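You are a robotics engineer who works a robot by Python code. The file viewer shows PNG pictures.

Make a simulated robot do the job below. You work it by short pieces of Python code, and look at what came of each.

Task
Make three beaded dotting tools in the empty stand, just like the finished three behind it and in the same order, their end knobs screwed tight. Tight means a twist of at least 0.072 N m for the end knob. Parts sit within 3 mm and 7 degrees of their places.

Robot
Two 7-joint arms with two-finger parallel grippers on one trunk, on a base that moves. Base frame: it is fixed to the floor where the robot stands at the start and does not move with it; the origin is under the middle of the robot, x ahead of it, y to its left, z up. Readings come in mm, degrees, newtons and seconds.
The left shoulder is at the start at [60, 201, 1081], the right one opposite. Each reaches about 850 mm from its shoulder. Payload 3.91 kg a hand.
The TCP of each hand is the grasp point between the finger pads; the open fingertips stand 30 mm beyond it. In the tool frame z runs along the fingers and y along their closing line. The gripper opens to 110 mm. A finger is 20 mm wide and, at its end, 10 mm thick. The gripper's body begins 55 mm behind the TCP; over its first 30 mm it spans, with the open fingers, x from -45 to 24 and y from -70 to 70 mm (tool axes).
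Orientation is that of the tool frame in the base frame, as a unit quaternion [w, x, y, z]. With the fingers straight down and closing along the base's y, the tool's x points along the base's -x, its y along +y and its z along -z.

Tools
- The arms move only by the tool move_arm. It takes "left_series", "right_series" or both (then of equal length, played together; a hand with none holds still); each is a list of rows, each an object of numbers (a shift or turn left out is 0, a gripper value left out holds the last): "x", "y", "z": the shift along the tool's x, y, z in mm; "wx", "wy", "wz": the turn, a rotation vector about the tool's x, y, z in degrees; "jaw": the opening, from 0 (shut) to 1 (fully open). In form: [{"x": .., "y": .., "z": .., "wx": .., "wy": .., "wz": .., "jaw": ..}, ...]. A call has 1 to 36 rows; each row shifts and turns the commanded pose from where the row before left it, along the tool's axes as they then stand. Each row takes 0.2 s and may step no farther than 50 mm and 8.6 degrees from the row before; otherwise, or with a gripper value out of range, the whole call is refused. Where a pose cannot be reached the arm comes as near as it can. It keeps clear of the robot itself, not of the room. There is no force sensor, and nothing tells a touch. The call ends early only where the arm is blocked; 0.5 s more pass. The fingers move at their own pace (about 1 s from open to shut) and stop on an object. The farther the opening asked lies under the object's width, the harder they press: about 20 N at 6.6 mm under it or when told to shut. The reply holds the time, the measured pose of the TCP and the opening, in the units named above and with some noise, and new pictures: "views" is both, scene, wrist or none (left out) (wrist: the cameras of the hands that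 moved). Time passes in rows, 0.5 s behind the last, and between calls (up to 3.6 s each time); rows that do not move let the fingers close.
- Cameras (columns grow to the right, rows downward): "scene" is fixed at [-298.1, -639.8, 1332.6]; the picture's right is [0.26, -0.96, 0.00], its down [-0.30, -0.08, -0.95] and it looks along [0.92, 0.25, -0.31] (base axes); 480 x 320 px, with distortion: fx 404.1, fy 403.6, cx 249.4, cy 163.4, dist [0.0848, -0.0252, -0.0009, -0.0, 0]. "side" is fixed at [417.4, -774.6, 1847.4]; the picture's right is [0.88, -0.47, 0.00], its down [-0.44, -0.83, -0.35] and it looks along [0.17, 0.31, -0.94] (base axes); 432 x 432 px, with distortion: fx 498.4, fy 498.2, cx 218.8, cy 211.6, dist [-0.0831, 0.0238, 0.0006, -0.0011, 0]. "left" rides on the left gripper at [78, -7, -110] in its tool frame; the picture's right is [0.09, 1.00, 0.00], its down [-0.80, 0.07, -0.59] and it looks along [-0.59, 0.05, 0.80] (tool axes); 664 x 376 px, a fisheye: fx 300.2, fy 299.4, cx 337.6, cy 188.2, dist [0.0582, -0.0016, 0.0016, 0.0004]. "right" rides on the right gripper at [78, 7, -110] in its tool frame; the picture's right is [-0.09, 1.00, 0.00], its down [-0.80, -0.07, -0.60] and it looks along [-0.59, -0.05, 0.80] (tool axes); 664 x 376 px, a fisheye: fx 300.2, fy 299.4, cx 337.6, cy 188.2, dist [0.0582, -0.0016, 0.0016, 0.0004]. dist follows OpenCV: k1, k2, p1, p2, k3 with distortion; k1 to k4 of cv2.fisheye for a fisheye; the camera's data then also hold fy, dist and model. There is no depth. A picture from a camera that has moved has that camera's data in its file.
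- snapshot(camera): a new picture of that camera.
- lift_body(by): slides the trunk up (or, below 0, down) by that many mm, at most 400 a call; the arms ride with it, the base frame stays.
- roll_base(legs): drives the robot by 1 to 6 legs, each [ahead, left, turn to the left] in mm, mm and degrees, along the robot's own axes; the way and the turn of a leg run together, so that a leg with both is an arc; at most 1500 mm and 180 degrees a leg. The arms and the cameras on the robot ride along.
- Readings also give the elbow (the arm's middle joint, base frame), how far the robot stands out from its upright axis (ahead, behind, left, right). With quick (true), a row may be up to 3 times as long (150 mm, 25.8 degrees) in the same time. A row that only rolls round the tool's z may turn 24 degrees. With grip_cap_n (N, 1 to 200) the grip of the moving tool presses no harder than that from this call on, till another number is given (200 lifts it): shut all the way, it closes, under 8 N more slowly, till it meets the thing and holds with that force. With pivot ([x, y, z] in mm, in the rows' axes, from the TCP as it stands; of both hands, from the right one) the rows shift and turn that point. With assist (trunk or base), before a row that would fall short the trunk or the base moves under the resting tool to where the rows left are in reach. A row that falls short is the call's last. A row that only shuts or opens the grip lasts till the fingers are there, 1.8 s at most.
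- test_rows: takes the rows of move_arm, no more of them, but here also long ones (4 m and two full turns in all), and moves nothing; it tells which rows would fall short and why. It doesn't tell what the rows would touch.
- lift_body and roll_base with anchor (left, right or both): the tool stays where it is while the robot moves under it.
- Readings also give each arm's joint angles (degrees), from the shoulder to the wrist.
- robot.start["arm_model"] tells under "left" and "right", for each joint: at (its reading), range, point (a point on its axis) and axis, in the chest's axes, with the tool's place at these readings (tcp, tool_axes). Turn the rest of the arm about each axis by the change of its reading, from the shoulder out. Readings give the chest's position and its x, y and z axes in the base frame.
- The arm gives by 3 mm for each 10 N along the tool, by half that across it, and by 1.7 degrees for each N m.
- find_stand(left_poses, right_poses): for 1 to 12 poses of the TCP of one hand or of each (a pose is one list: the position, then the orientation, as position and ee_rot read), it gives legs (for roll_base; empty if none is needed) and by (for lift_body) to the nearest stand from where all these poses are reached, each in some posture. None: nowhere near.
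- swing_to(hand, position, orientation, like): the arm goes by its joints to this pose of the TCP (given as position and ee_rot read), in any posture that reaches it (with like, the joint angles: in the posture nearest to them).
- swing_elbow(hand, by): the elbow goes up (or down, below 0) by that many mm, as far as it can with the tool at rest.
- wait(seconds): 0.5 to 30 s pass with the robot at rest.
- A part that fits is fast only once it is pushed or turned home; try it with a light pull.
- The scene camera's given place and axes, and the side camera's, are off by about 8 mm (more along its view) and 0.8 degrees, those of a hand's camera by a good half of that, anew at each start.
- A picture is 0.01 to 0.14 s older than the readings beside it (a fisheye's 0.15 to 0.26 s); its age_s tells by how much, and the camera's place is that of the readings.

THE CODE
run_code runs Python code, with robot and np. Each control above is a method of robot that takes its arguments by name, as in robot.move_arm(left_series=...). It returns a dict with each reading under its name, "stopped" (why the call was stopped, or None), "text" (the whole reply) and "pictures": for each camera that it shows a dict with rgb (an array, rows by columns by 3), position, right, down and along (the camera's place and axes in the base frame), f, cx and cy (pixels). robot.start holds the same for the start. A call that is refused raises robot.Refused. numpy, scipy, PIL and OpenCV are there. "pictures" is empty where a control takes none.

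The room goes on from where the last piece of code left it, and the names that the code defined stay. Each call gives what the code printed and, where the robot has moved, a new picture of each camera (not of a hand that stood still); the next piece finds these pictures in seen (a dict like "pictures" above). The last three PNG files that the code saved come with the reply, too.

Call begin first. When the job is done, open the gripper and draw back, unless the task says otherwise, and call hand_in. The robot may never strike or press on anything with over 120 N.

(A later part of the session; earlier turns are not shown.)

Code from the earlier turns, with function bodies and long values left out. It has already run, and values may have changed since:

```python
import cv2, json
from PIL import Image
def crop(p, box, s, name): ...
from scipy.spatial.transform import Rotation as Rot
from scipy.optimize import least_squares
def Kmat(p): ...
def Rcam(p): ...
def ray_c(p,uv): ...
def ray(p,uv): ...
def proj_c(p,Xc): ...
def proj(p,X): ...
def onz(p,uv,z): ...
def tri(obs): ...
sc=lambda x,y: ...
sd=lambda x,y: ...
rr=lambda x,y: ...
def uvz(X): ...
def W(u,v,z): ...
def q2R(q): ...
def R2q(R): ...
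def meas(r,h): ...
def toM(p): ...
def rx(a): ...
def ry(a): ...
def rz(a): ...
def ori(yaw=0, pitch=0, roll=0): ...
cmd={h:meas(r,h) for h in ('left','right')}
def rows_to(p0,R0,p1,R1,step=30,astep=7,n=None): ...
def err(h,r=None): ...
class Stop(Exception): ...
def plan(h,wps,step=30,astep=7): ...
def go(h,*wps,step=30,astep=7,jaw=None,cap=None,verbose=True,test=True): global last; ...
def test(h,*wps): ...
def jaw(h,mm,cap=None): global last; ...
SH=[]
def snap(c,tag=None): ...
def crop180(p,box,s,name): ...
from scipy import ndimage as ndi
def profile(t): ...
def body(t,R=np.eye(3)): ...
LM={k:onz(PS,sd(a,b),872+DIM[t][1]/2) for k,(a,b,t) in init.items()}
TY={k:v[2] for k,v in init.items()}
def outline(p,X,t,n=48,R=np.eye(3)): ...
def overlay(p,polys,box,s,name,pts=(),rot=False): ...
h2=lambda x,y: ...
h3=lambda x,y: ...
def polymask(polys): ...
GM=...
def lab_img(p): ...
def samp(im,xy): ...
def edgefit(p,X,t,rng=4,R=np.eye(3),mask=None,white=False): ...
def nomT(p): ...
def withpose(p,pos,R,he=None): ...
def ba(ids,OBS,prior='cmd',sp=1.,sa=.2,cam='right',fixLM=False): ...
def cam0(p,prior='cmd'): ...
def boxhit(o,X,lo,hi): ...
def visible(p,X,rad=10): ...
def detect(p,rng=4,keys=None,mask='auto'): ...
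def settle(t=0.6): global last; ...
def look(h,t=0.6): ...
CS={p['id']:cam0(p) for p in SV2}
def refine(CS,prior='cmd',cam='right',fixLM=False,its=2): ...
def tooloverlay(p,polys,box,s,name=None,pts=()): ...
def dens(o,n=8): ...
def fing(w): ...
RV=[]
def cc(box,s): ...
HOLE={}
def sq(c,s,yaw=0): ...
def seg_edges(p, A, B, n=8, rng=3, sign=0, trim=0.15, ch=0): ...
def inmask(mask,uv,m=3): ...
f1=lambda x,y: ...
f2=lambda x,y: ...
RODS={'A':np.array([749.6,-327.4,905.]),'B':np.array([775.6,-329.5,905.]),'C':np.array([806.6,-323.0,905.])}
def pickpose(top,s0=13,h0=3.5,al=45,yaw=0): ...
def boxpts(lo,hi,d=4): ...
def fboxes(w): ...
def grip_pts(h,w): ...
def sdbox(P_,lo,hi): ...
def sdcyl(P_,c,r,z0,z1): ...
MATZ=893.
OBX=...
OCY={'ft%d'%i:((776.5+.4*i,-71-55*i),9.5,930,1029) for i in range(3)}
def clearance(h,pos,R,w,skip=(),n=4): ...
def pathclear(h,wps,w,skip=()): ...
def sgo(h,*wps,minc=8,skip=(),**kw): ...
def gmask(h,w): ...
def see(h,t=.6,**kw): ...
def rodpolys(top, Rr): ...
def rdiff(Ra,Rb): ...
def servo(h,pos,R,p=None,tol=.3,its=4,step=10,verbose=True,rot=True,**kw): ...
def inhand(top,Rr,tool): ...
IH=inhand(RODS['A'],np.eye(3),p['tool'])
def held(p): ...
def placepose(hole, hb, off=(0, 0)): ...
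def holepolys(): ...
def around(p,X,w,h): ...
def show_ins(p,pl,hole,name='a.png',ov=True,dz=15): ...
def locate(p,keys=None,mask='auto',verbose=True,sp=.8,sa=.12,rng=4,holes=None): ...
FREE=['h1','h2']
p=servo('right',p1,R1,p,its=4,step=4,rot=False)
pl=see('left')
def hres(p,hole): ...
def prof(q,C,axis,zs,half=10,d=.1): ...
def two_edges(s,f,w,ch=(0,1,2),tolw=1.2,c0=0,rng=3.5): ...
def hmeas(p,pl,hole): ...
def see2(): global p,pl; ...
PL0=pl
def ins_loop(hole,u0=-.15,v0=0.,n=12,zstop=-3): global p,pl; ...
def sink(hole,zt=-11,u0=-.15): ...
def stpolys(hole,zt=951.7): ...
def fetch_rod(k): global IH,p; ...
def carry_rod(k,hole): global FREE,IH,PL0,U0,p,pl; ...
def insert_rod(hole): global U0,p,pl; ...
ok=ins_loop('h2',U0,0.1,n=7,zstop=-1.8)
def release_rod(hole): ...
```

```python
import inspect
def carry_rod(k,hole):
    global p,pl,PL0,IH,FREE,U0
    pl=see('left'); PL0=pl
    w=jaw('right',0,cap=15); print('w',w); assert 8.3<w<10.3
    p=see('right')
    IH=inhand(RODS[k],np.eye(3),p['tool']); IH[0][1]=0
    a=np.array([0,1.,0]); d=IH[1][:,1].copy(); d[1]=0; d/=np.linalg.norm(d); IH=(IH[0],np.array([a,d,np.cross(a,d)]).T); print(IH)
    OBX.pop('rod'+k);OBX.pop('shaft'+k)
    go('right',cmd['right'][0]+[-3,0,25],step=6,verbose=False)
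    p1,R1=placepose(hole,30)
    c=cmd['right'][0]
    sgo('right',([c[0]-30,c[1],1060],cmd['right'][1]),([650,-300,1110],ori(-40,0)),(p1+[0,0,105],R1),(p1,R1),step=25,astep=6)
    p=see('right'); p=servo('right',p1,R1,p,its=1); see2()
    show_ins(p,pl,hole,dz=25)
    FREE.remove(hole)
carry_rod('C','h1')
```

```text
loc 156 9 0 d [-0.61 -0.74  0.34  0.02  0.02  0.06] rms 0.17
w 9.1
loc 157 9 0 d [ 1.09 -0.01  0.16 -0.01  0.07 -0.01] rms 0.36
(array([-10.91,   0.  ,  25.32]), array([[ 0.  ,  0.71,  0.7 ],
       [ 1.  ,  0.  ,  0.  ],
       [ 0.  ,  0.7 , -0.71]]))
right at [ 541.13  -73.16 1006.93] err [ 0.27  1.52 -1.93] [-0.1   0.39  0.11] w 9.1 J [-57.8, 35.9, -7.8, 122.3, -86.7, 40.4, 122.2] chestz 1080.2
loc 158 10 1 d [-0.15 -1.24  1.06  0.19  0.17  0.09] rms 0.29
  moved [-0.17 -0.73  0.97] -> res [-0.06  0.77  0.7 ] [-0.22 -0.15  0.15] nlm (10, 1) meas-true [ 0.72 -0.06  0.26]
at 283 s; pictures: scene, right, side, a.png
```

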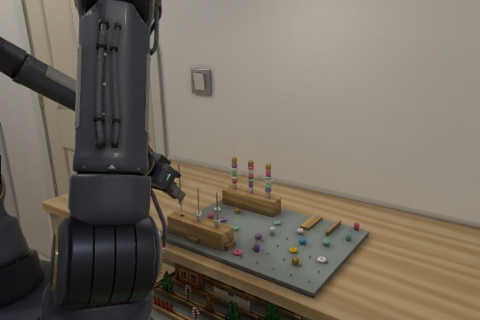

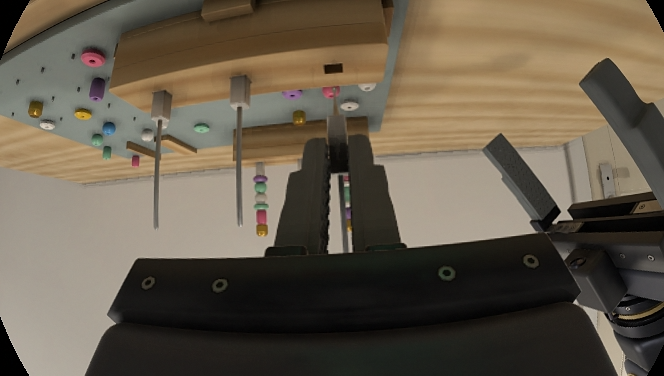

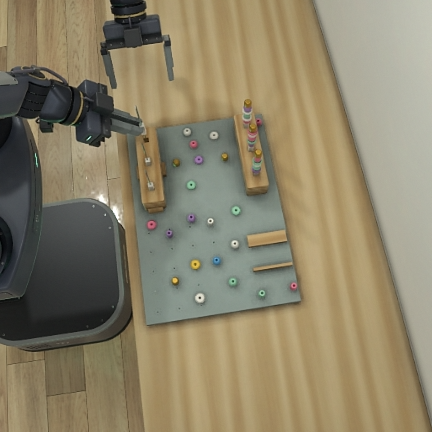

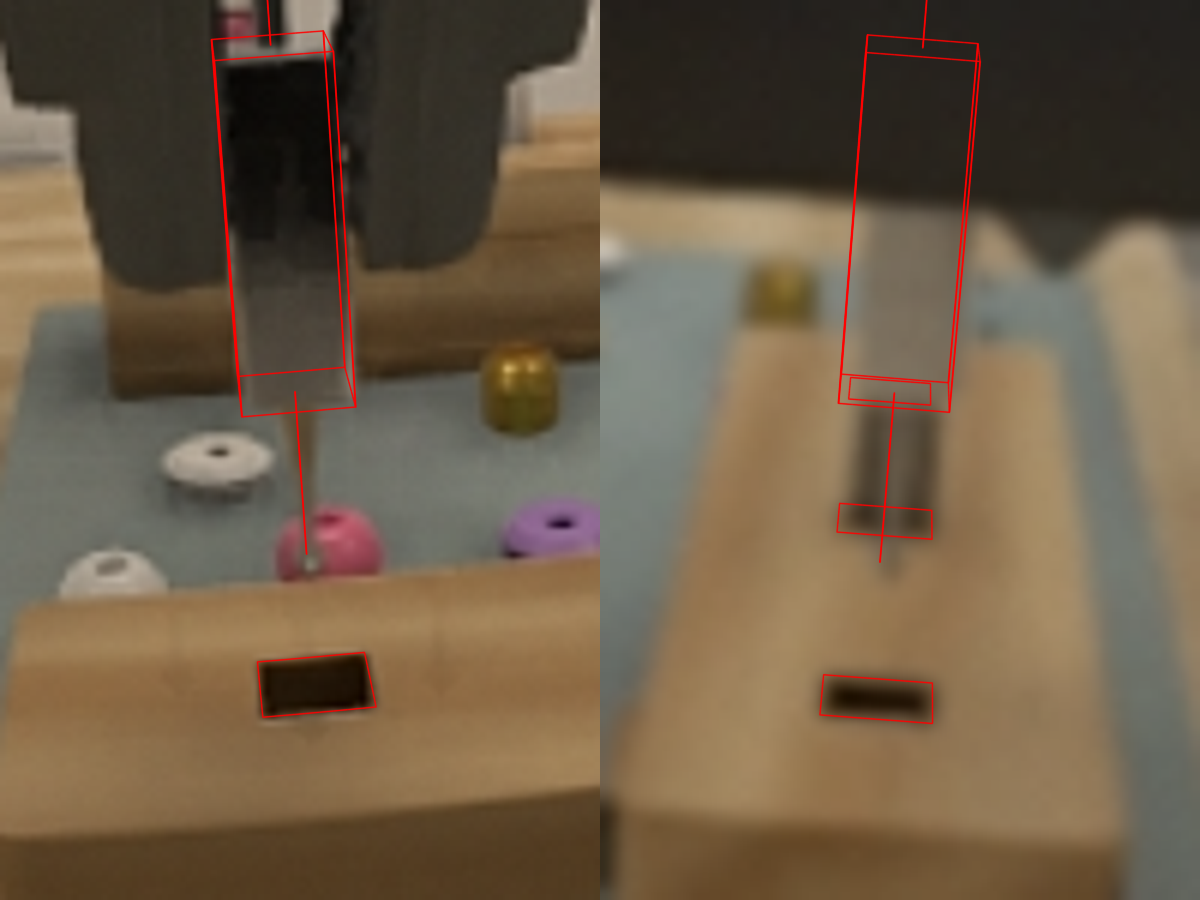

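```python
ok=insert_rod('h1'); print(ok)
if not ok: ok=ins_loop('h1',U0,0.1,n=6,zstop=-1.8); print(ok)
if ok: print(sink('h1',u0=U0))
show_ins(p,pl,'h1',dz=10)
```

```text
hole in left (0.1, 9.6, 17.3)
  moved [  0.27  -0.05 -19.94] -> res [-0.54  0.69  2.18] [-0.38 -0.2  -0.06] nlm (8, 0) meas-true [-0.31 -0.06  0.79]
  moved [ 0.54 -0.69 -9.18] -> res [-0.78 -0.44 -1.72] [-0.49 -0.38 -0.09] nlm (7, 0) meas-true [ 0.32  0.26 -0.21]
0 model [0.32 0.06 2.73] du -0.45 dv -0.25 (9.3, 8.2) (9.5, 19.3) true-cmd [-0.46  1.85  0.79]
1 model [-0.05 -0.37  1.96] du -0.70 dv -0.75 (9.4, 9.2) (9.5, 18.4) true-cmd [-1.17  1.12  0.78]
2 model [1.34 0.99 2.37] du 0.00 dv 0.75 (9.0, 8.3) (9.5, 19.2) true-cmd [-0.29  1.95  1.56]
3 model [0.96 0.65 0.21] du -0.45 dv 0.45 (9.3, 7.2) (9.5, 12.5) true-cmd [-0.7   2.17 -0.04]
4 model [1.18 0.96 0.35] du 0.65 dv 0.65 (9.5, 7.4) (9.5, 15.8) true-cmd [-0.68  2.84  0.17]
5 model [ 1.31 -0.61  0.52] du 0.15 dv -1.00 (9.5, 8.1) (9.4, 16.6) true-cmd [-0.13  1.84 -0.1 ]
6 model [ 0.55  0.93 -0.15] du -0.35 dv 1.05 (9.5, 6.9) (10.1, 13.1) true-cmd [-0.9   2.58 -1.18]
7 model [ 1.8  -1.44  1.24] du 0.60 dv -1.80 (9.2, 7.5) (9.4, 16.7) true-cmd [-0.02  0.87  0.14]
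8 model [0.49 0.51 1.6 ] du -0.35 dv 0.20 (9.3, 7.5) (9.6, 19.5) true-cmd [-0.75  1.7   0.62]
False
0 model [ 0.57  1.61 -1.64] du -0.10 dv 1.25 (8.8, 7.3) (9.3, 15.6) true-cmd [-0.85  2.76 -0.63]
1 model [ 0.42  0.29 -1.04] du -0.20 dv 0.70 (8.8, 7.3) (10.8, 13.8) true-cmd [-0.91  2.24  0.07]
2 model [ 0.95 -1.13 -1.11] du -0.25 dv -1.55 (8.9, 8.0) (9.1, 13.9) true-cmd [-0.58  1.29 -0.04]
3 model [ 1.16  0.44 -1.49] du 0.35 dv 0.15 (9.5, 6.4) (9.3, 16.6) true-cmd [-0.63  1.88 -0.47]
4 model [ 0.2   0.32 -3.43] du -0.10 dv 0.05 (9.8, 5.8) (9.5, 18.3) true-cmd [-1.35  1.87 -0.86]
True
0 model [ 0.2   0.32 -3.43] du -0.10 dv 0.15 true-cmd [-1.35  1.87 -0.86]
1 model [ 0.99  1.23 -5.53] du 0.15 dv 1.20 true-cmd [-0.61  2.84  0.  ]
2 model [ 1.84 -0.13 -8.11] du 1.20 dv -0.30 true-cmd [0.3  1.37 0.45]
3 model [  1.92  -1.29 -11.62] du 0.25 dv -1.50 true-cmd [ 0.16  0.25 -0.3 ]
True
at 313 s; pictures: scene, right, side, a.png
```

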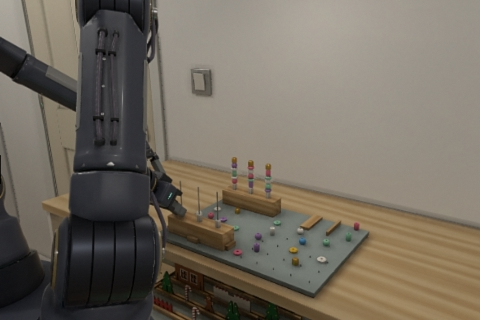

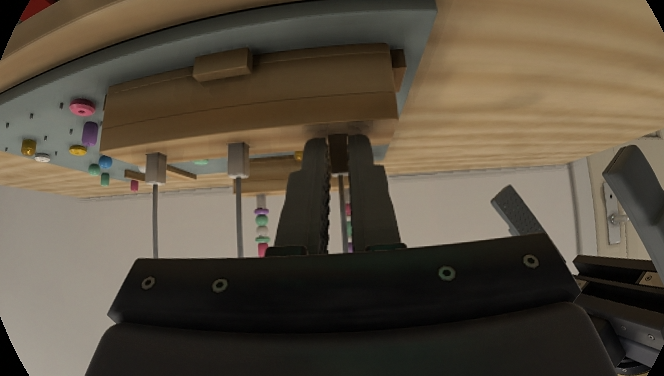

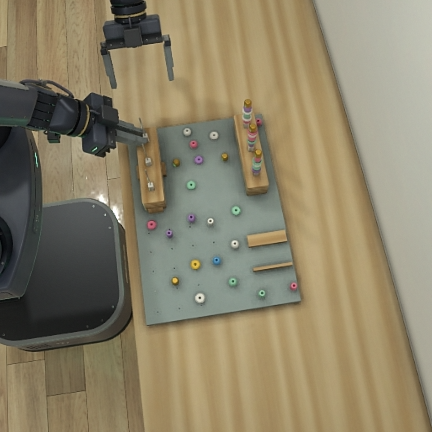

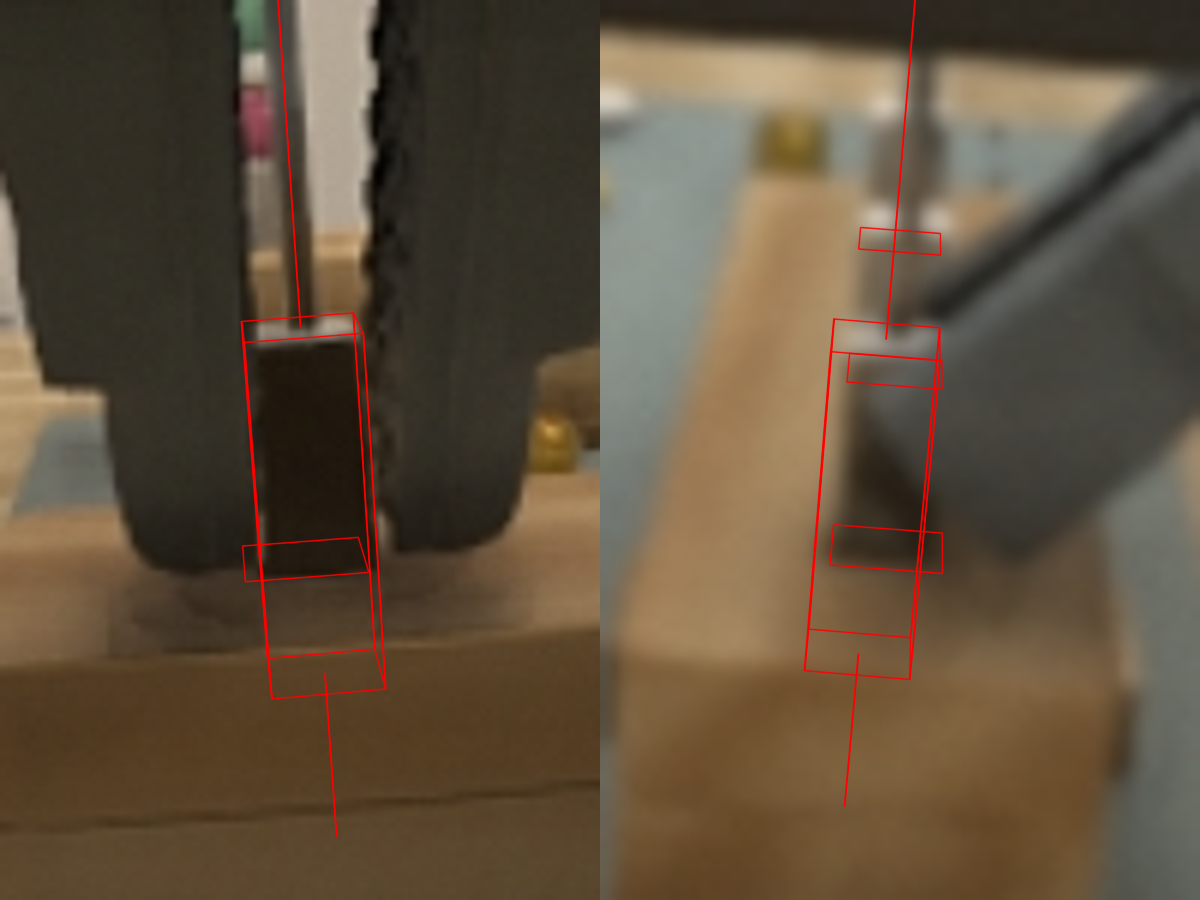

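```python
release_rod('h1')
c=cmd['right'][0]
sgo('left',([560,130,1040],ori(-90,35)),verbose=False)
sgo('right',[c[0]-10,c[1],1070],([530,-128,1085],ori(0,25)),jaw=110,minc=3)
TV=[see('right')]
for pos,o in [([567,-128,1075],ori(0,0)),([567,-150,1075],ori(60,10)),([567,-110,1075],ori(-60,10)),([567,-183,1075],ori(0,0)),([567,-73,1075],ori(0,0))]:
    sgo('right',(pos,o),verbose=False); TV.append(see('right'))
def tipov(p,s=3): return overlay(p,[proj(p,o) for k in HOLE for o in stpolys(k)[-2:-1]],(190,20,500,250),s,None)
Image.fromarray(tipov(TV[1],4)).save('a.png');Image.fromarray(tipov(TV[2],4)).save('c.png')
```

```text
22.1
right at [ 530. -128. 1085.] err [-0.84  1.9  -0.1 ] [-0.27 -0.02  0.07] w 109.9 J [-43.6, 17.9, 0.8, 113.4, -42.1, 51.6, 67.7] chestz 1080.2
loc 200 16 0 d [-0.35 -0.52 -0.03  0.09 -0.07 -0.04] rms 0.14
loc 201 14 0 d [-0.05 -0.12 -0.05 -0.02  0.02  0.1 ] rms 0.09
loc 202 9 0 d [-0.46 -0.13  0.95 -0.06  0.01 -0.01] rms 0.14
loc 203 17 0 d [-0.01 -1.58 -0.26 -0.06  0.01  0.03] rms 0.25
loc 204 11 0 d [ 0.22 -0.32  0.64 -0.04 -0.03  0.01] rms 0.08
loc 205 15 0 d [-1.31  0.41  0.02 -0.    0.1  -0.03] rms 0.08
at 333 s; pictures: scene, right, left, side, b.png, a.png, c.png
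```

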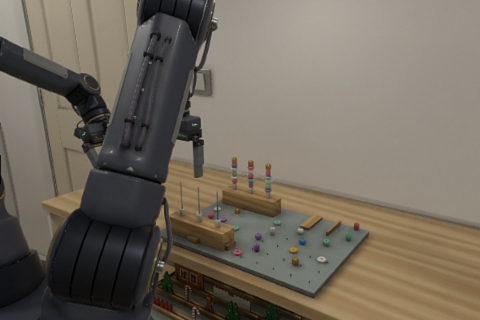

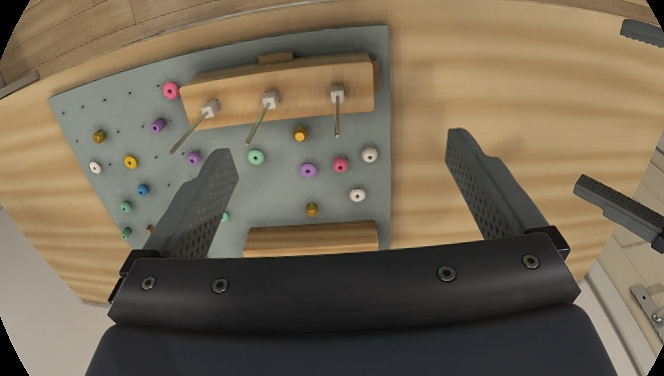

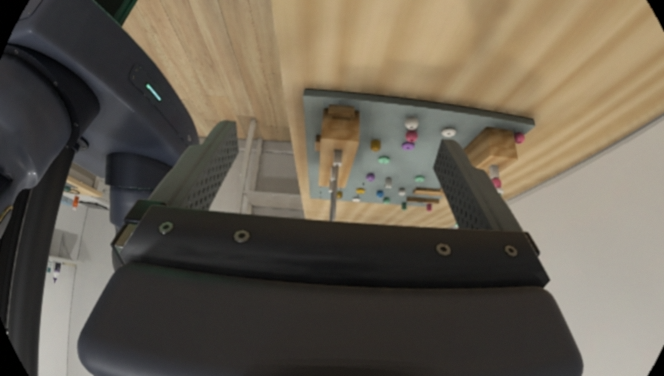

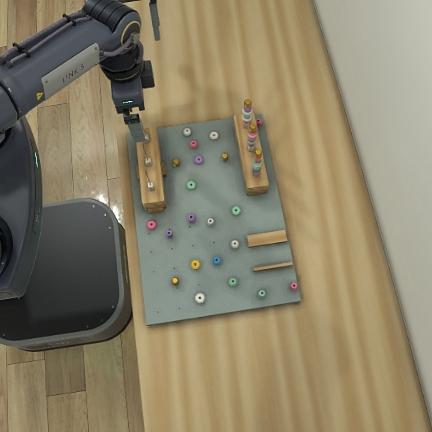

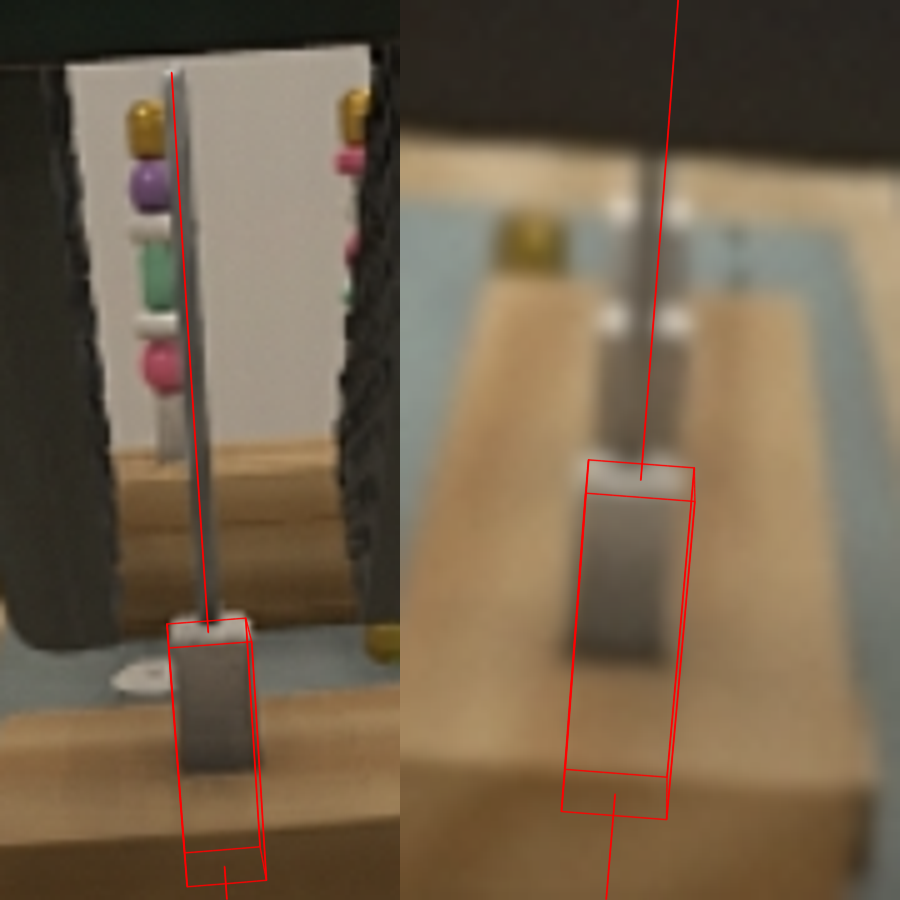

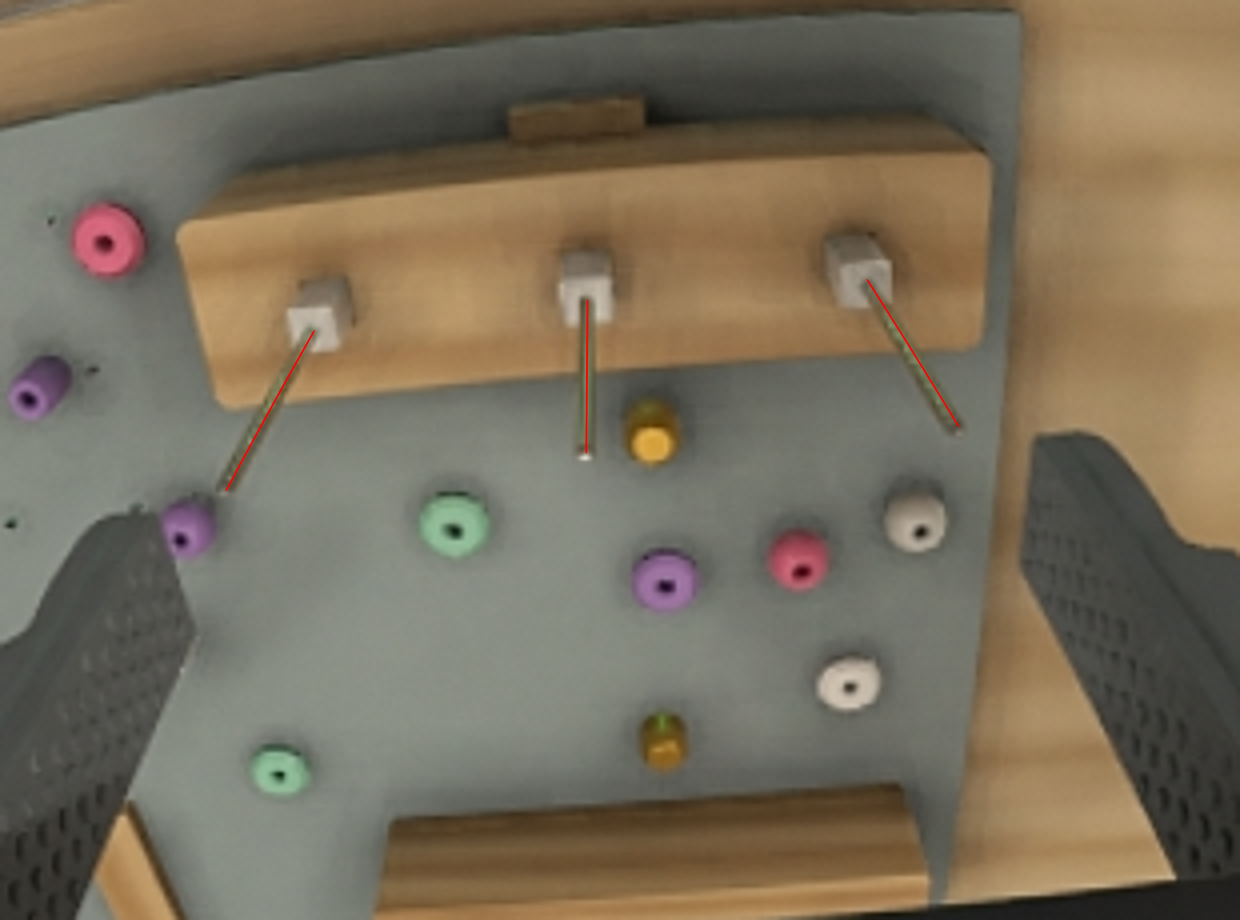

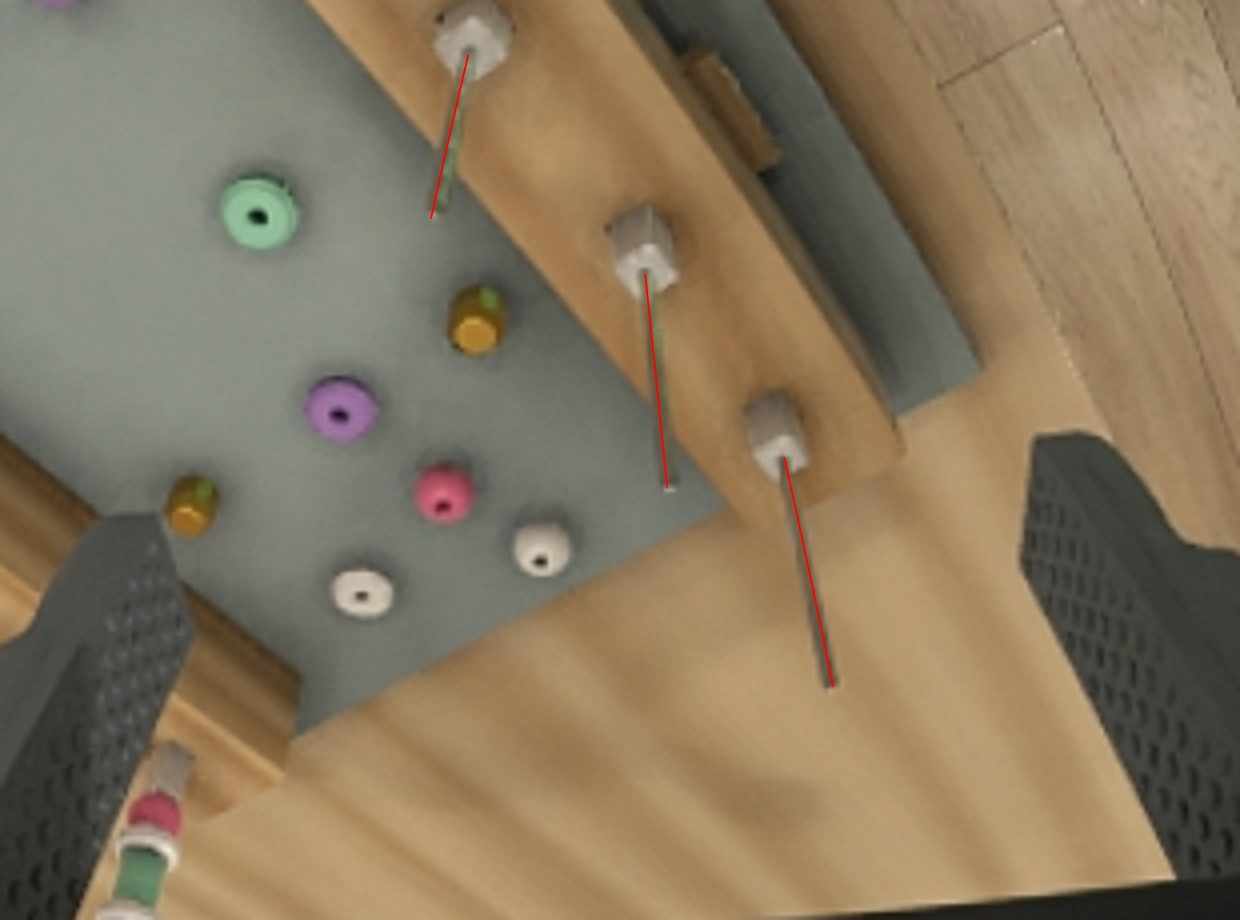

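```python
BX={'mat':np.array([520,821,-440,-22,885,892.5,.4]),'stand':np.array([547,587.3,-213,-43,892.5,934.7,.4]),'fstand':np.array([756.5,796.5,-212,-42.5,892.5,934.7,.4]),'rack1':np.array([741,815,-321,-299,892.5,900,.4]),'rack2':np.array([741,815,-375,-369,892.5,903.5,.4])}
EDG=[(ax,s1,s2) for ax in range(3) for s1 in (0,1) for s2 in (0,1)]
def boxX(b,loc):
    c=np.array([(b[0]+b[1])/2,(b[2]+b[3])/2,0]); lo=b[[0,2,4]];hi=b[[1,3,5]]
    return (lo+loc*(hi-lo)-c)@rz(b[6]).T+c
def rayblocked(o,X,lo,hi):
    d=X-o; d=np.where(np.abs(d)<1e-9,1e-9,d); t0=(np.array(lo)-o)/d; t1=(np.array(hi)-o)/d
    a=np.minimum(t0,t1).max(1); b=np.maximum(t0,t1).min(1); return (a<b)&(b>0)&(a<1.3)
def rb(p):
    if '_rb' not in p: p['_rb']=(p['rgb'][...,0].astype(np.float32)-p['rgb'][...,2].astype(np.float32))
    return p['_rb']
def box_edges(q,mask,rng=3,names=None):
    o=q['position']; out=[]; dm=cv2.dilate(mask,np.ones((13,13)))
    for nm in (names or BX):
        b=BX[nm]; c=np.array([(b[0]+b[1])/2,(b[2]+b[3])/2,0]); ol=rz(b[6]).T@(o-c)+c
        front=[[ol[a]<b[2*a],ol[a]>b[2*a+1]] for a in range(3)]; LOC=[];DIRS=[]
        for ax,s1,s2 in EDG:
            a1,a2=[a for a in range(3) if a!=ax]
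            if front[a1][s1]==front[a2][s2]: continue
            Lh=b[2*ax+1]-b[2*ax]
            if Lh<15: continue
            n=max(2,int(Lh/12)); loc=np.zeros((n,3)); loc[:,ax]=np.linspace(6/Lh,1-6/Lh,n); loc[:,a1]=s1; loc[:,a2]=s2
            LOC.append(loc); dd=np.zeros((n,3)); dd[:,ax]=1e-3; DIRS.append(dd)
        if not LOC: continue
        loc=np.vstack(LOC); X=boxX(b,loc); uv=proj(q,X); tg=proj(q,boxX(b,loc+np.vstack(DIRS)))-uv; tg/=np.linalg.norm(tg,axis=1)[:,None]+1e-12
        nr=np.c_[tg[:,1],-tg[:,0]]; inw=proj(q,X+(boxX(b,np.full(3,.5))-X)*.01)-uv; nr*=np.where(np.sum(nr*inw,1)>0,-1,1)[:,None]
        ok=(uv[:,0]>8)&(uv[:,0]<655)&(uv[:,1]>6)&(uv[:,1]<370)&((X-o)@q['along']>30)&(np.hypot(uv[:,0]-337,uv[:,1]-188)<330)
        ok&=dm[np.clip(uv[:,1].astype(int),0,375),np.clip(uv[:,0].astype(int),0,663)]==0
        for n2,b2 in BX.items():
            if n2 not in (nm,'mat'): ok&=~rayblocked(o,X,b2[[0,2,4]]-4,b2[[1,3,5]]+4)
        for k,(cx,r_,z0,z1) in OCY.items(): ok&=~rayblocked(o,X,[cx[0]-12,cx[1]-12,z0],[cx[0]+12,cx[1]+12,z1+8])
        for k,c_ in LM.items(): ok&=~rayblocked(o,X,c_-13,c_+13)
        if nm=='stand':
            for lo,hi in CLEATS: ok&=~rayblocked(o,X,lo,hi)
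        if nm!='mat':
            bg=o+(X-o)*((892.5-o[2])/(X[:,2]-o[2]))[:,None]; m=BX['mat']
            ok&=(bg[:,0]>m[0]+6)&(bg[:,0]<m[1]-6)&(bg[:,1]>m[2]+6)&(bg[:,1]<m[3]-6)&(o[2]>X[:,2])
        loc,uv,nr,tg=loc[ok],uv[ok],nr[ok],tg[ok]
        if not len(loc): continue
        s=np.arange(-rng-1.5,rng+1.51,.25); f=sum(samp(rb(q),uv[:,None]+s[None,:,None]*nr[:,None]+k*tg[:,None]) for k in (-2,-1,0,1,2))/5
        g=ndi.gaussian_filter1d(f,3.,axis=1,order=1,mode='nearest')[:,6:-6]*4*(1 if nm=='mat' else -1); ss=s[6:-6]; n=len(loc)
        j0=g.argmax(1); j=np.clip(j0,1,len(ss)-2); a,b_,c_=[g[np.arange(n),j+k] for k in (-1,0,1)]
        d=ss[j]+.25*np.clip(.5*(a-c_)/np.minimum(a-2*b_+c_,-1e-6),-1,1); ok=(b_>6)&(j==j0)
        if ok.any(): out.append((nm,loc[ok],nr[ok],(uv+d[:,None]*nr)[ok]))
    return out
CLEATS=[([533,-148,890],[550,-108,905]),([584,-148,890],[601,-108,905]),([548,-227,890],[586,-210,905]),([548,-46,890],[586,-29,905])]
GOOD=[CS[i] for i in CS]+TV+RV[2:]
for it in range(3):
    E=[(q,box_edges(q,GM['right'],5 if it==0 else 2.5)) for q in GOOD]
    for nm in BX:
        ms=[(q,l,n,m) for q,es in E for n2,l,n,m in es if n2==nm]; b0=BX[nm].copy()
        def f(b): return np.r_[np.concatenate([np.sum((proj(q,boxX(b,l))-m)*n,1) for q,l,n,m in ms]),(b-b0)*.05]
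        s=least_squares(f,b0,loss='soft_l1',f_scale=.2); BX[nm]=s.x
        if it==2: print(nm,s.x,len(s.fun),np.median(np.abs(s.fun)),s.fun.std())
q=TV[1]; overlay(q,[],(0,0,664,376),2,'a.png',[m for e in box_edges(q,GM['right']) for m in e[3]]);
```

```text
mat [ 522.69  823.11 -443.1   -22.45  883.47  891.61    0.32] 846 0.09241778113047106 0.194994292044479
stand [ 545.55  589.05 -212.2   -43.68  892.56  935.49    0.14] 200 0.2650010961998105 0.5128520637300319
fstand [ 756.27  798.22 -211.49  -42.7   892.12  936.32    0.29] 269 0.1438578843700315 0.24184699832440035
rack1 [ 740.99  814.49 -322.44 -298.24  897.31  899.76    0.26] 112 0.1501074760179476 0.6420242350822581
rack2 [ 753.28  863.7  -372.14 -366.48  893.26  903.78    0.33] 87 0.08411375257374584 0.38176967099161024
at 333 s; pictures: a.png
```

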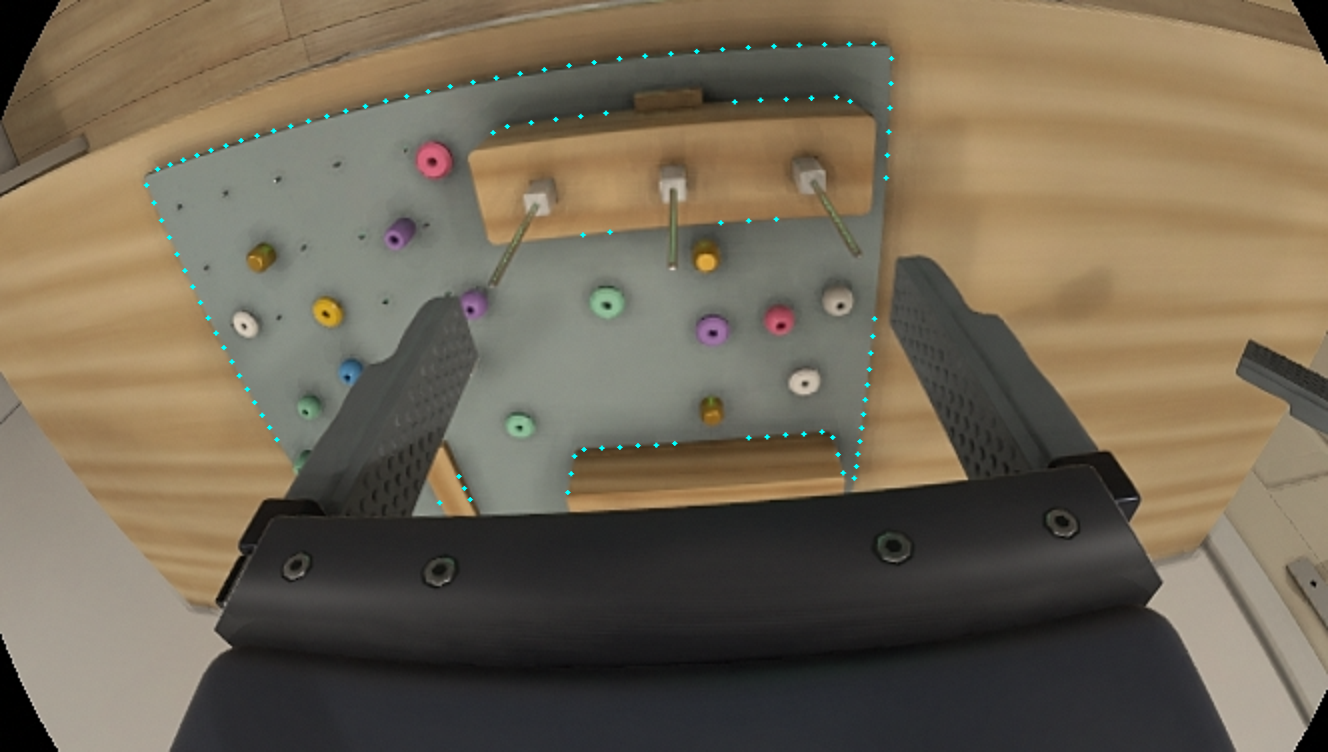

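```python
BX['rack1']=np.array([741,814.5,-322.4,-298.2,892.5,900,.3]);BX['rack2']=np.array([741,814.5,-372.2,-366.4,892.5,903.8,.3])
for grp in (GOOD[:13],TV):
    E=[(q,box_edges(q,GM['right'],2.5,['stand'])) for q in grp]
    ms=[(q,l,n,m) for q,es in E for n2,l,n,m in es]; b0=BX['stand'].copy()
    def f(b): return np.r_[np.concatenate([np.sum((proj(q,boxX(b,l))-m)*n,1) for q,l,n,m in ms]),(b-b0)*[.05,.05,.05,.05,1,1,.05]]
    s=least_squares(f,b0,loss='soft_l1',f_scale=.2); print(s.x,len(s.fun),np.median(np.abs(s.fun)))
BX['stand']=s.x
def topview(q,u0,u1,v0,v1,z,s):
    uu,vv=np.meshgrid(np.arange(u1,u0,-1/s),np.arange(v1,v0,-1/s),indexing='ij'); X=np.stack([uu,vv,np.full_like(uu,z)],-1)
    return samp(q['rgb'],proj(q,X.reshape(-1,3)).reshape(*uu.shape,2))
q22=CS[22]; Image.fromarray(topview(q22,520,720,-450,-220,895,5)).save('a.png')
q=locate(SH[158],mask=gmask('right',9)); crop180(SH[80],(10,20,290,170),5,'b.png')
```

```text
[ 545.44  589.09 -211.44  -44.38  892.53  935.31    0.28] 122 0.16608506002371023
[ 545.7   589.14 -212.76  -45.16  892.52  935.4    -0.13] 83 0.10213582686799393
loc 158 10 0 d [-0.57 -0.43  0.65  0.07  0.15  0.07] rms 0.25
at 333 s; pictures: a.png, b.png
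```

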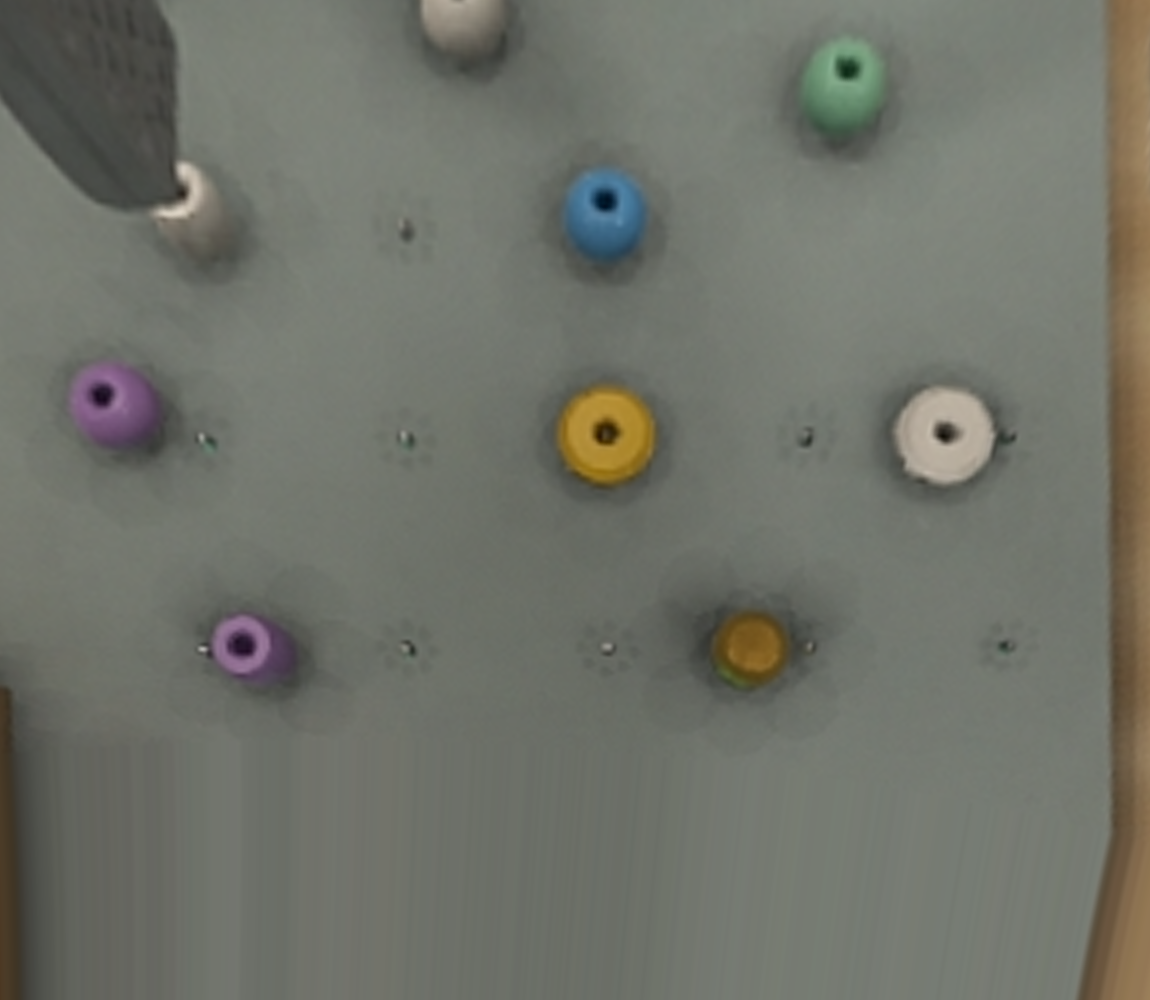

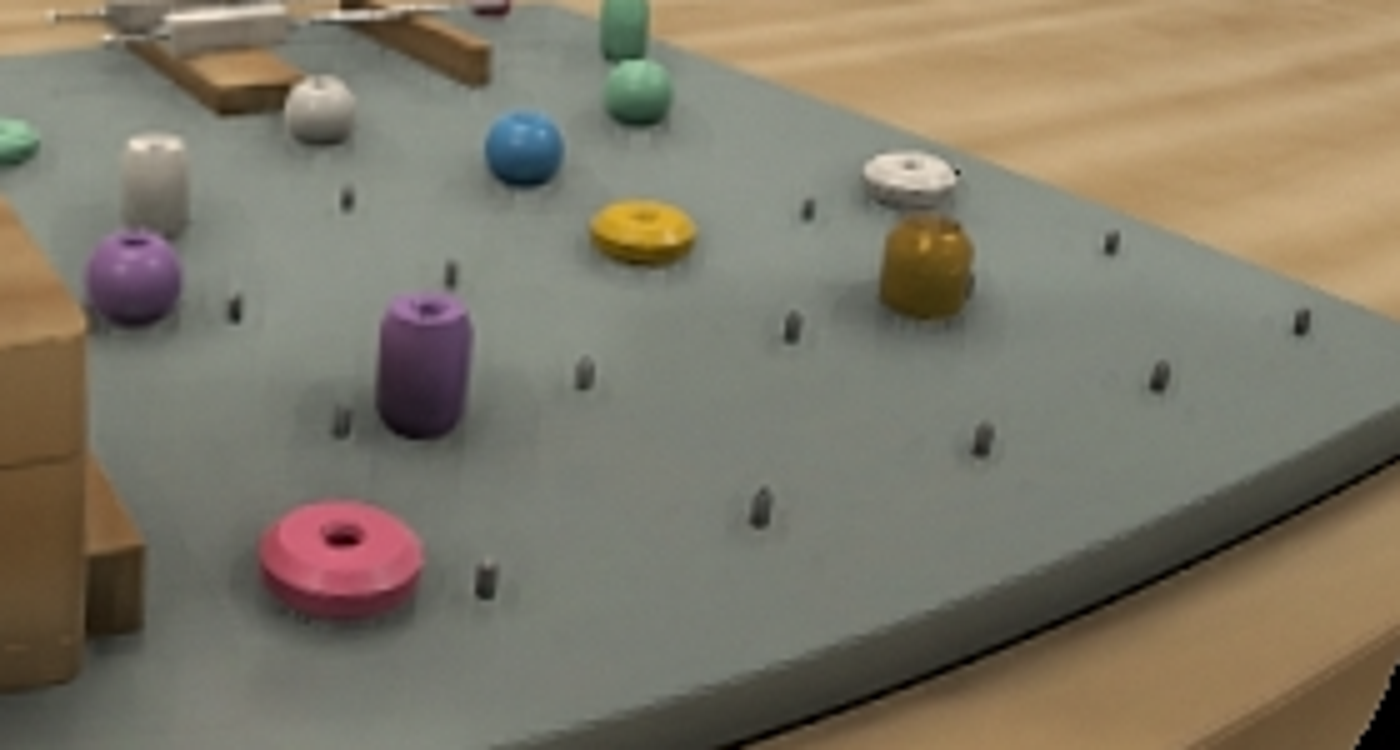

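```python
for u_,vs in ((548,range(5)),(590.3,range(5)),(632.3,(0,1,3,4)),(674.3,(1,))):
    for j in vs: OCY['pin%d_%d'%(u_,j)]=((u_,-261+-40.15*j),1.4,890,898)
for i,(lo,hi) in enumerate([([537,-143,890],[547,-113,903]),([587,-143,890],[597,-113,903]),([552,-222,890],[582,-212,903]),([552,-44,890],[582,-34,903])]): OBX['cleat%d'%i]=(lo,hi)
BOX=[([546,-213,890],[589,-44,935]),([756,-212,890],[798,-42,935]),([768,-190,890],[786,-62,1030])]
def visible(p,X,rad=10):
    for lo,hi in BOX:
        if boxhit(p['position'],X,np.array(lo)-rad*.8,np.array(hi)+rad*.8): return False
    for k in ('r1','r2','r3'):
        c=OCY[k][0]; r_=OCY[k][1]
        if boxhit(p['position'],X,[c[0]-r_-3,c[1]-r_-3,930],[c[0]+r_+3,c[1]+r_+3,1030]): return False
    return (X-p['position'])@p['along']>20
USEB=['mat','fstand']
def locate(p,keys=None,mask='auto',verbose=True,sp=.8,sa=.12,rng=4,skip=()):
    q=cam0(p,'meas'); pos,R=p['meas']; x=np.zeros(6)
    if isinstance(mask,str): mask=GM[p['cam']]
    keys=[k for k in (keys or LM) if k not in skip]
    mk=lambda x:withpose(p,pos+x[:3],Rot.from_rotvec(np.radians(x[3:])).as_matrix()@R)
    lab_img(p);rb(p); q=mk(x)
    for it in range(2):
        d=detect(q,rng if it==0 else 2.5,keys,mask) if keys else {}
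        Xs=np.array([LM[k] for k in d]).reshape(-1,3); uv=np.array([e['uv'] for e in d.values()]).reshape(-1,2)
        es=box_edges(q,mask,4 if it==0 else 2,USEB)
        EX=np.vstack([boxX(BX[e[0]],e[1]) for e in es]+[np.zeros((0,3))]);EN=np.vstack([e[2] for e in es]+[np.zeros((0,2))]);EM=np.vstack([e[3] for e in es]+[np.zeros((0,2))])
        if not d and not len(EX): break
        def f(x):
            c=mk(x); e=[]
            if len(Xs): e.append(((proj(c,Xs)-uv)/.25).ravel())
            if len(EX): e.append(np.sum((proj(c,EX)-EM)*EN,1)/.45)
            e=np.concatenate(e)
            return np.r_[np.sign(e)*np.sqrt(2*(np.sqrt(1+e*e)-1)),x[:3]/sp,x[3:]/sa]
        x=least_squares(f,x).x; q=mk(x)
    if verbose: print('loc',p['id'],len(d),len(EX),'d',x,'rms',np.sqrt(((proj(q,Xs)-uv)**2).mean()).round(2) if d else None)
    q['nlm']=(len(d),len(EX))
    return q
for q in TV: 
    a=locate(SH[q['id']],verbose=False); b=locate(SH[q['id']],keys=['wb','br','yd'],verbose=False); print(a['tool'][0]-q['tool'][0],b['tool'][0]-q['tool'][0],a['nlm'],b['nlm'])
jaw('right',20)
sgo('right',[690,-200,1075],[690,-200,MATZ+30+12],skip=('mat',),minc=6)
p=see('right'); p=servo('right',[690,-200,MATZ+30+3],ori(0),p,its=1,step=4)
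for i in range(10):
    go('right',cmd['right'][0]+[0,0,-.8],verbose=False); p=see('right',verbose=False)
    print('cmd tip %.2f true tip %.2f meas %.2f'%(cmd['right'][0][2]-30,p['tool'][0][2]-30,p['meas'][0][2]-30),p['nlm'])
    if i==0: d0=p['tool'][0][2]-cmd['right'][0][2]
    if p['tool'][0][2]-cmd['right'][0][2]-d0>2: break
go('right',cmd['right'][0]+[0,0,15])
```

```text
[-0.01 -0.15  0.08] [ 0.08  0.1  -0.08] (13, 53) (2, 54)
[ 0.05  0.03 -0.19] [ 0.06 -0.06 -0.17] (13, 81) (1, 81)
[ 0.38  0.09 -0.53] [ 0.53  0.27 -0.87] (9, 45) (0, 45)
[-0.21 -0.11 -0.11] [-0.26 -0.2   0.05] (15, 53) (3, 54)
[ 0.14  0.05 -0.04] [ 0.17  0.24 -0.09] (9, 64) (0, 64)
[0.07 0.02 0.18] [0.11 0.04 0.16] (14, 87) (2, 87)
right at [ 690. -200.  935.] err [-0.29  0.72 -1.4 ] [-0.36  0.05  0.02] w 19.8 J [-15.0, 50.8, -1.8, 78.1, -21.7, 58.1, 26.8] chestz 1080.2
loc 206 15 27 d [ 0.57 -1.2  -0.24 -0.02  0.13 -0.  ] rms 0.36
  moved [-0.76  0.32 -7.56] -> res [-0.2   0.44  0.04] [ 0.02 -0.15  0.02] nlm (13, 26) meas-true [0.02 1.17 0.36]
cmd tip 896.64 true tip 895.42 meas 895.70 (12, 24)
cmd tip 895.84 true tip 894.70 meas 893.90 (12, 25)
cmd tip 895.04 true tip 895.12 meas 894.50 (13, 24)
cmd tip 894.24 true tip 893.59 meas 893.30 (11, 24)
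cmd tip 893.44 true tip 892.94 meas 893.30 (12, 23)
cmd tip 892.64 true tip 892.32 meas 892.30 (12, 25)
cmd tip 891.84 true tip 891.86 meas 891.80 (12, 24)
cmd tip 891.04 true tip 891.86 meas 891.80 (12, 24)
right at [ 689.24 -199.68  936.04] err [ 0.51 -0.01 -0.34] [-0.21 -0.14  0.03] w 19.8 J [-15.1, 50.3, -1.8, 78.6, -21.6, 57.6, 26.8] chestz 1080.1
at 350 s; pictures: scene, right, side
```

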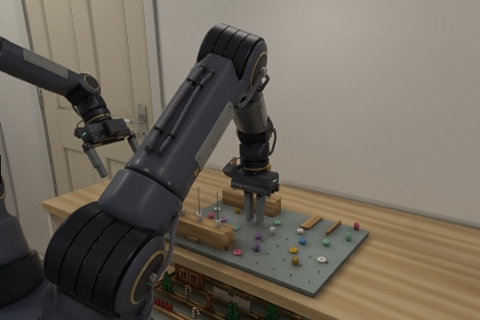

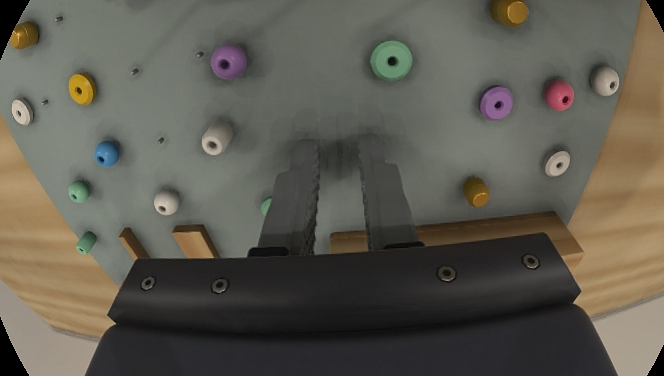

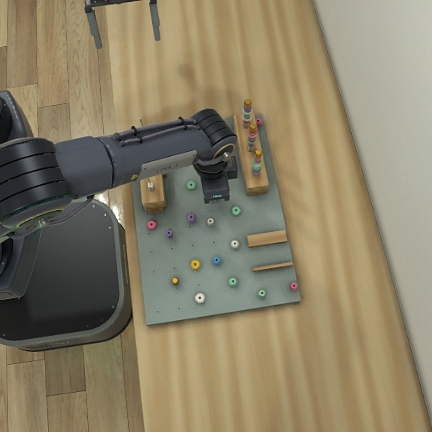

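```python
MATZ=892.2; OBX['mat']=([522,-443,880],[823,-22,MATZ])
TIPZ={'d':893.1,'r':894.2,'b':896.5,'k':896.0}
OPEN={'d':25,'r':23,'b':20,'k':21}
def grasp_pose(k,yaw=0,pitch=0,dx=0):
    R=ori(yaw,pitch); t=TY[k]; c=np.r_[LM[k][:2],TIPZ[t]+10*abs(np.sin(np.radians(pitch)))]
    return c-30*R[:,2]-dx*R[:,0],R
for k in ['ud','gr','wr2','gd2','pb','pr1','wd1','gb','wd2','ur','ub','gd1','wr1','pd','k1','k2','k3']:
    res=[]
    for yaw in range(-120,121,15):
        c=clearance('right',*grasp_pose(k,yaw),OPEN[TY[k]],skip=(k,'mat','table'),n=1)[0]; res.append((yaw,c))
    print(k,' '.join('%d:%.0f'%(y,c[0]) for y,c in res), [c[1:] for y,c in res if y==0])
```

```text
ud -120:11 -105:16 -90:17 -75:16 -60:16 -45:12 -30:-6 -15:-6 0:-6 15:-5 30:3 45:2 60:11 75:16 90:17 105:16 120:16 [('cam', 'r2')]
gr -120:20 -105:18 -90:19 -75:20 -60:19 -45:19 -30:22 -15:22 0:20 15:20 30:21 45:20 60:20 75:18 90:19 105:20 120:19 [('finger', 'br')]
wr2 -120:2 -105:2 -90:4 -75:2 -60:2 -45:3 -30:6 -15:11 0:16 15:13 30:8 45:3 60:2 75:2 90:4 105:2 120:2 [('finger', 'rack1')]
gd2 -120:-9 -105:-8 -90:8 -75:5 -60:-7 -45:-2 -30:-3 -15:-8 0:-6 15:8 30:18 45:23 60:22 75:17 90:6 105:-7 120:-7 [('body', 'ft2')]
pb -120:18 -105:22 -90:27 -75:26 -60:21 -45:16 -30:14 -15:14 0:16 15:15 30:14 45:15 60:18 75:22 90:27 105:26 120:21 [('finger', 'rack2')]
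pr1 -120:5 -105:10 -90:14 -75:14 -60:15 -45:11 -30:6 -15:-5 0:-6 15:-6 30:-4 45:-4 60:5 75:10 90:14 105:14 120:6 [('cam', 'r1')]
wd1 -120:-7 -105:-7 -90:-7 -75:-8 -60:-9 -45:-1 -30:8 -15:13 0:13 15:-0 30:-0 45:-7 60:-7 75:-7 90:-7 105:-7 120:-1 [('body', 'ft0')]
gb -120:23 -105:28 -90:29 -75:27 -60:23 -45:20 -30:19 -15:19 0:21 15:19 30:19 45:20 60:23 75:28 90:29 105:27 120:23 [('finger', 'rack2')]
wd2 -120:5 -105:9 -90:12 -75:8 -60:5 -45:2 -30:0 -15:-1 0:-1 15:-1 30:0 45:2 60:5 75:9 90:12 105:8 120:5 [('finger', 'pin632_4')]
ur -120:9 -105:10 -90:8 -75:4 -60:-0 -45:-4 -30:-5 -15:-0 0:-0 15:-0 30:1 45:5 60:9 75:6 90:8 105:4 120:-0 [('finger', 'pin632_0')]
ub -120:4 -105:7 -90:-2 -75:-4 -60:-4 -45:-0 -30:-0 -15:-1 0:-0 15:-1 30:-0 45:1 60:4 75:7 90:8 105:5 120:2 [('finger', 'pin590_0')]
gd1 -120:-2 -105:-4 -90:1 -75:2 -60:-3 -45:1 -30:-6 -15:-6 0:-5 15:-4 30:-5 45:9 60:10 75:-4 90:1 105:2 120:-3 [('cam', 'r3')]
wr1 -120:5 -105:-0 -90:9 -75:13 -60:10 -45:7 -30:7 -15:2 0:2 15:-6 30:-6 45:1 60:-3 75:10 90:9 105:13 120:10 [('finger', 'pr1')]
pd -120:-2 -105:-5 -90:-7 -75:-5 -60:-0 -45:-3 -30:-5 -15:-6 0:-5 15:-4 30:-5 45:1 60:8 75:10 90:6 105:2 120:-3 [('body', 'r3')]
k1 -120:-6 -105:-6 -90:-6 -75:-6 -60:-5 -45:-5 -30:-4 -15:-4 0:-3 15:-4 30:-5 45:-7 60:-6 75:-6 90:-6 105:-5 120:-4 [('cam', 'r2')]
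k2 -120:-8 -105:-8 -90:-7 -75:-8 -60:-8 -45:-8 -30:-8 -15:-7 0:-2 15:-7 30:-7 45:-7 60:-8 75:-7 90:-7 105:-8 120:-9 [('body', 'ft0')]
k3 -120:3 -105:6 -90:9 -75:8 -60:4 -45:2 -30:-0 -15:-1 0:-0 15:-1 30:-1 45:0 60:3 75:6 90:9 105:8 120:4 [('finger', 'pin590_3')]
at 350 s; pictures: none, as the robot has not moved
```

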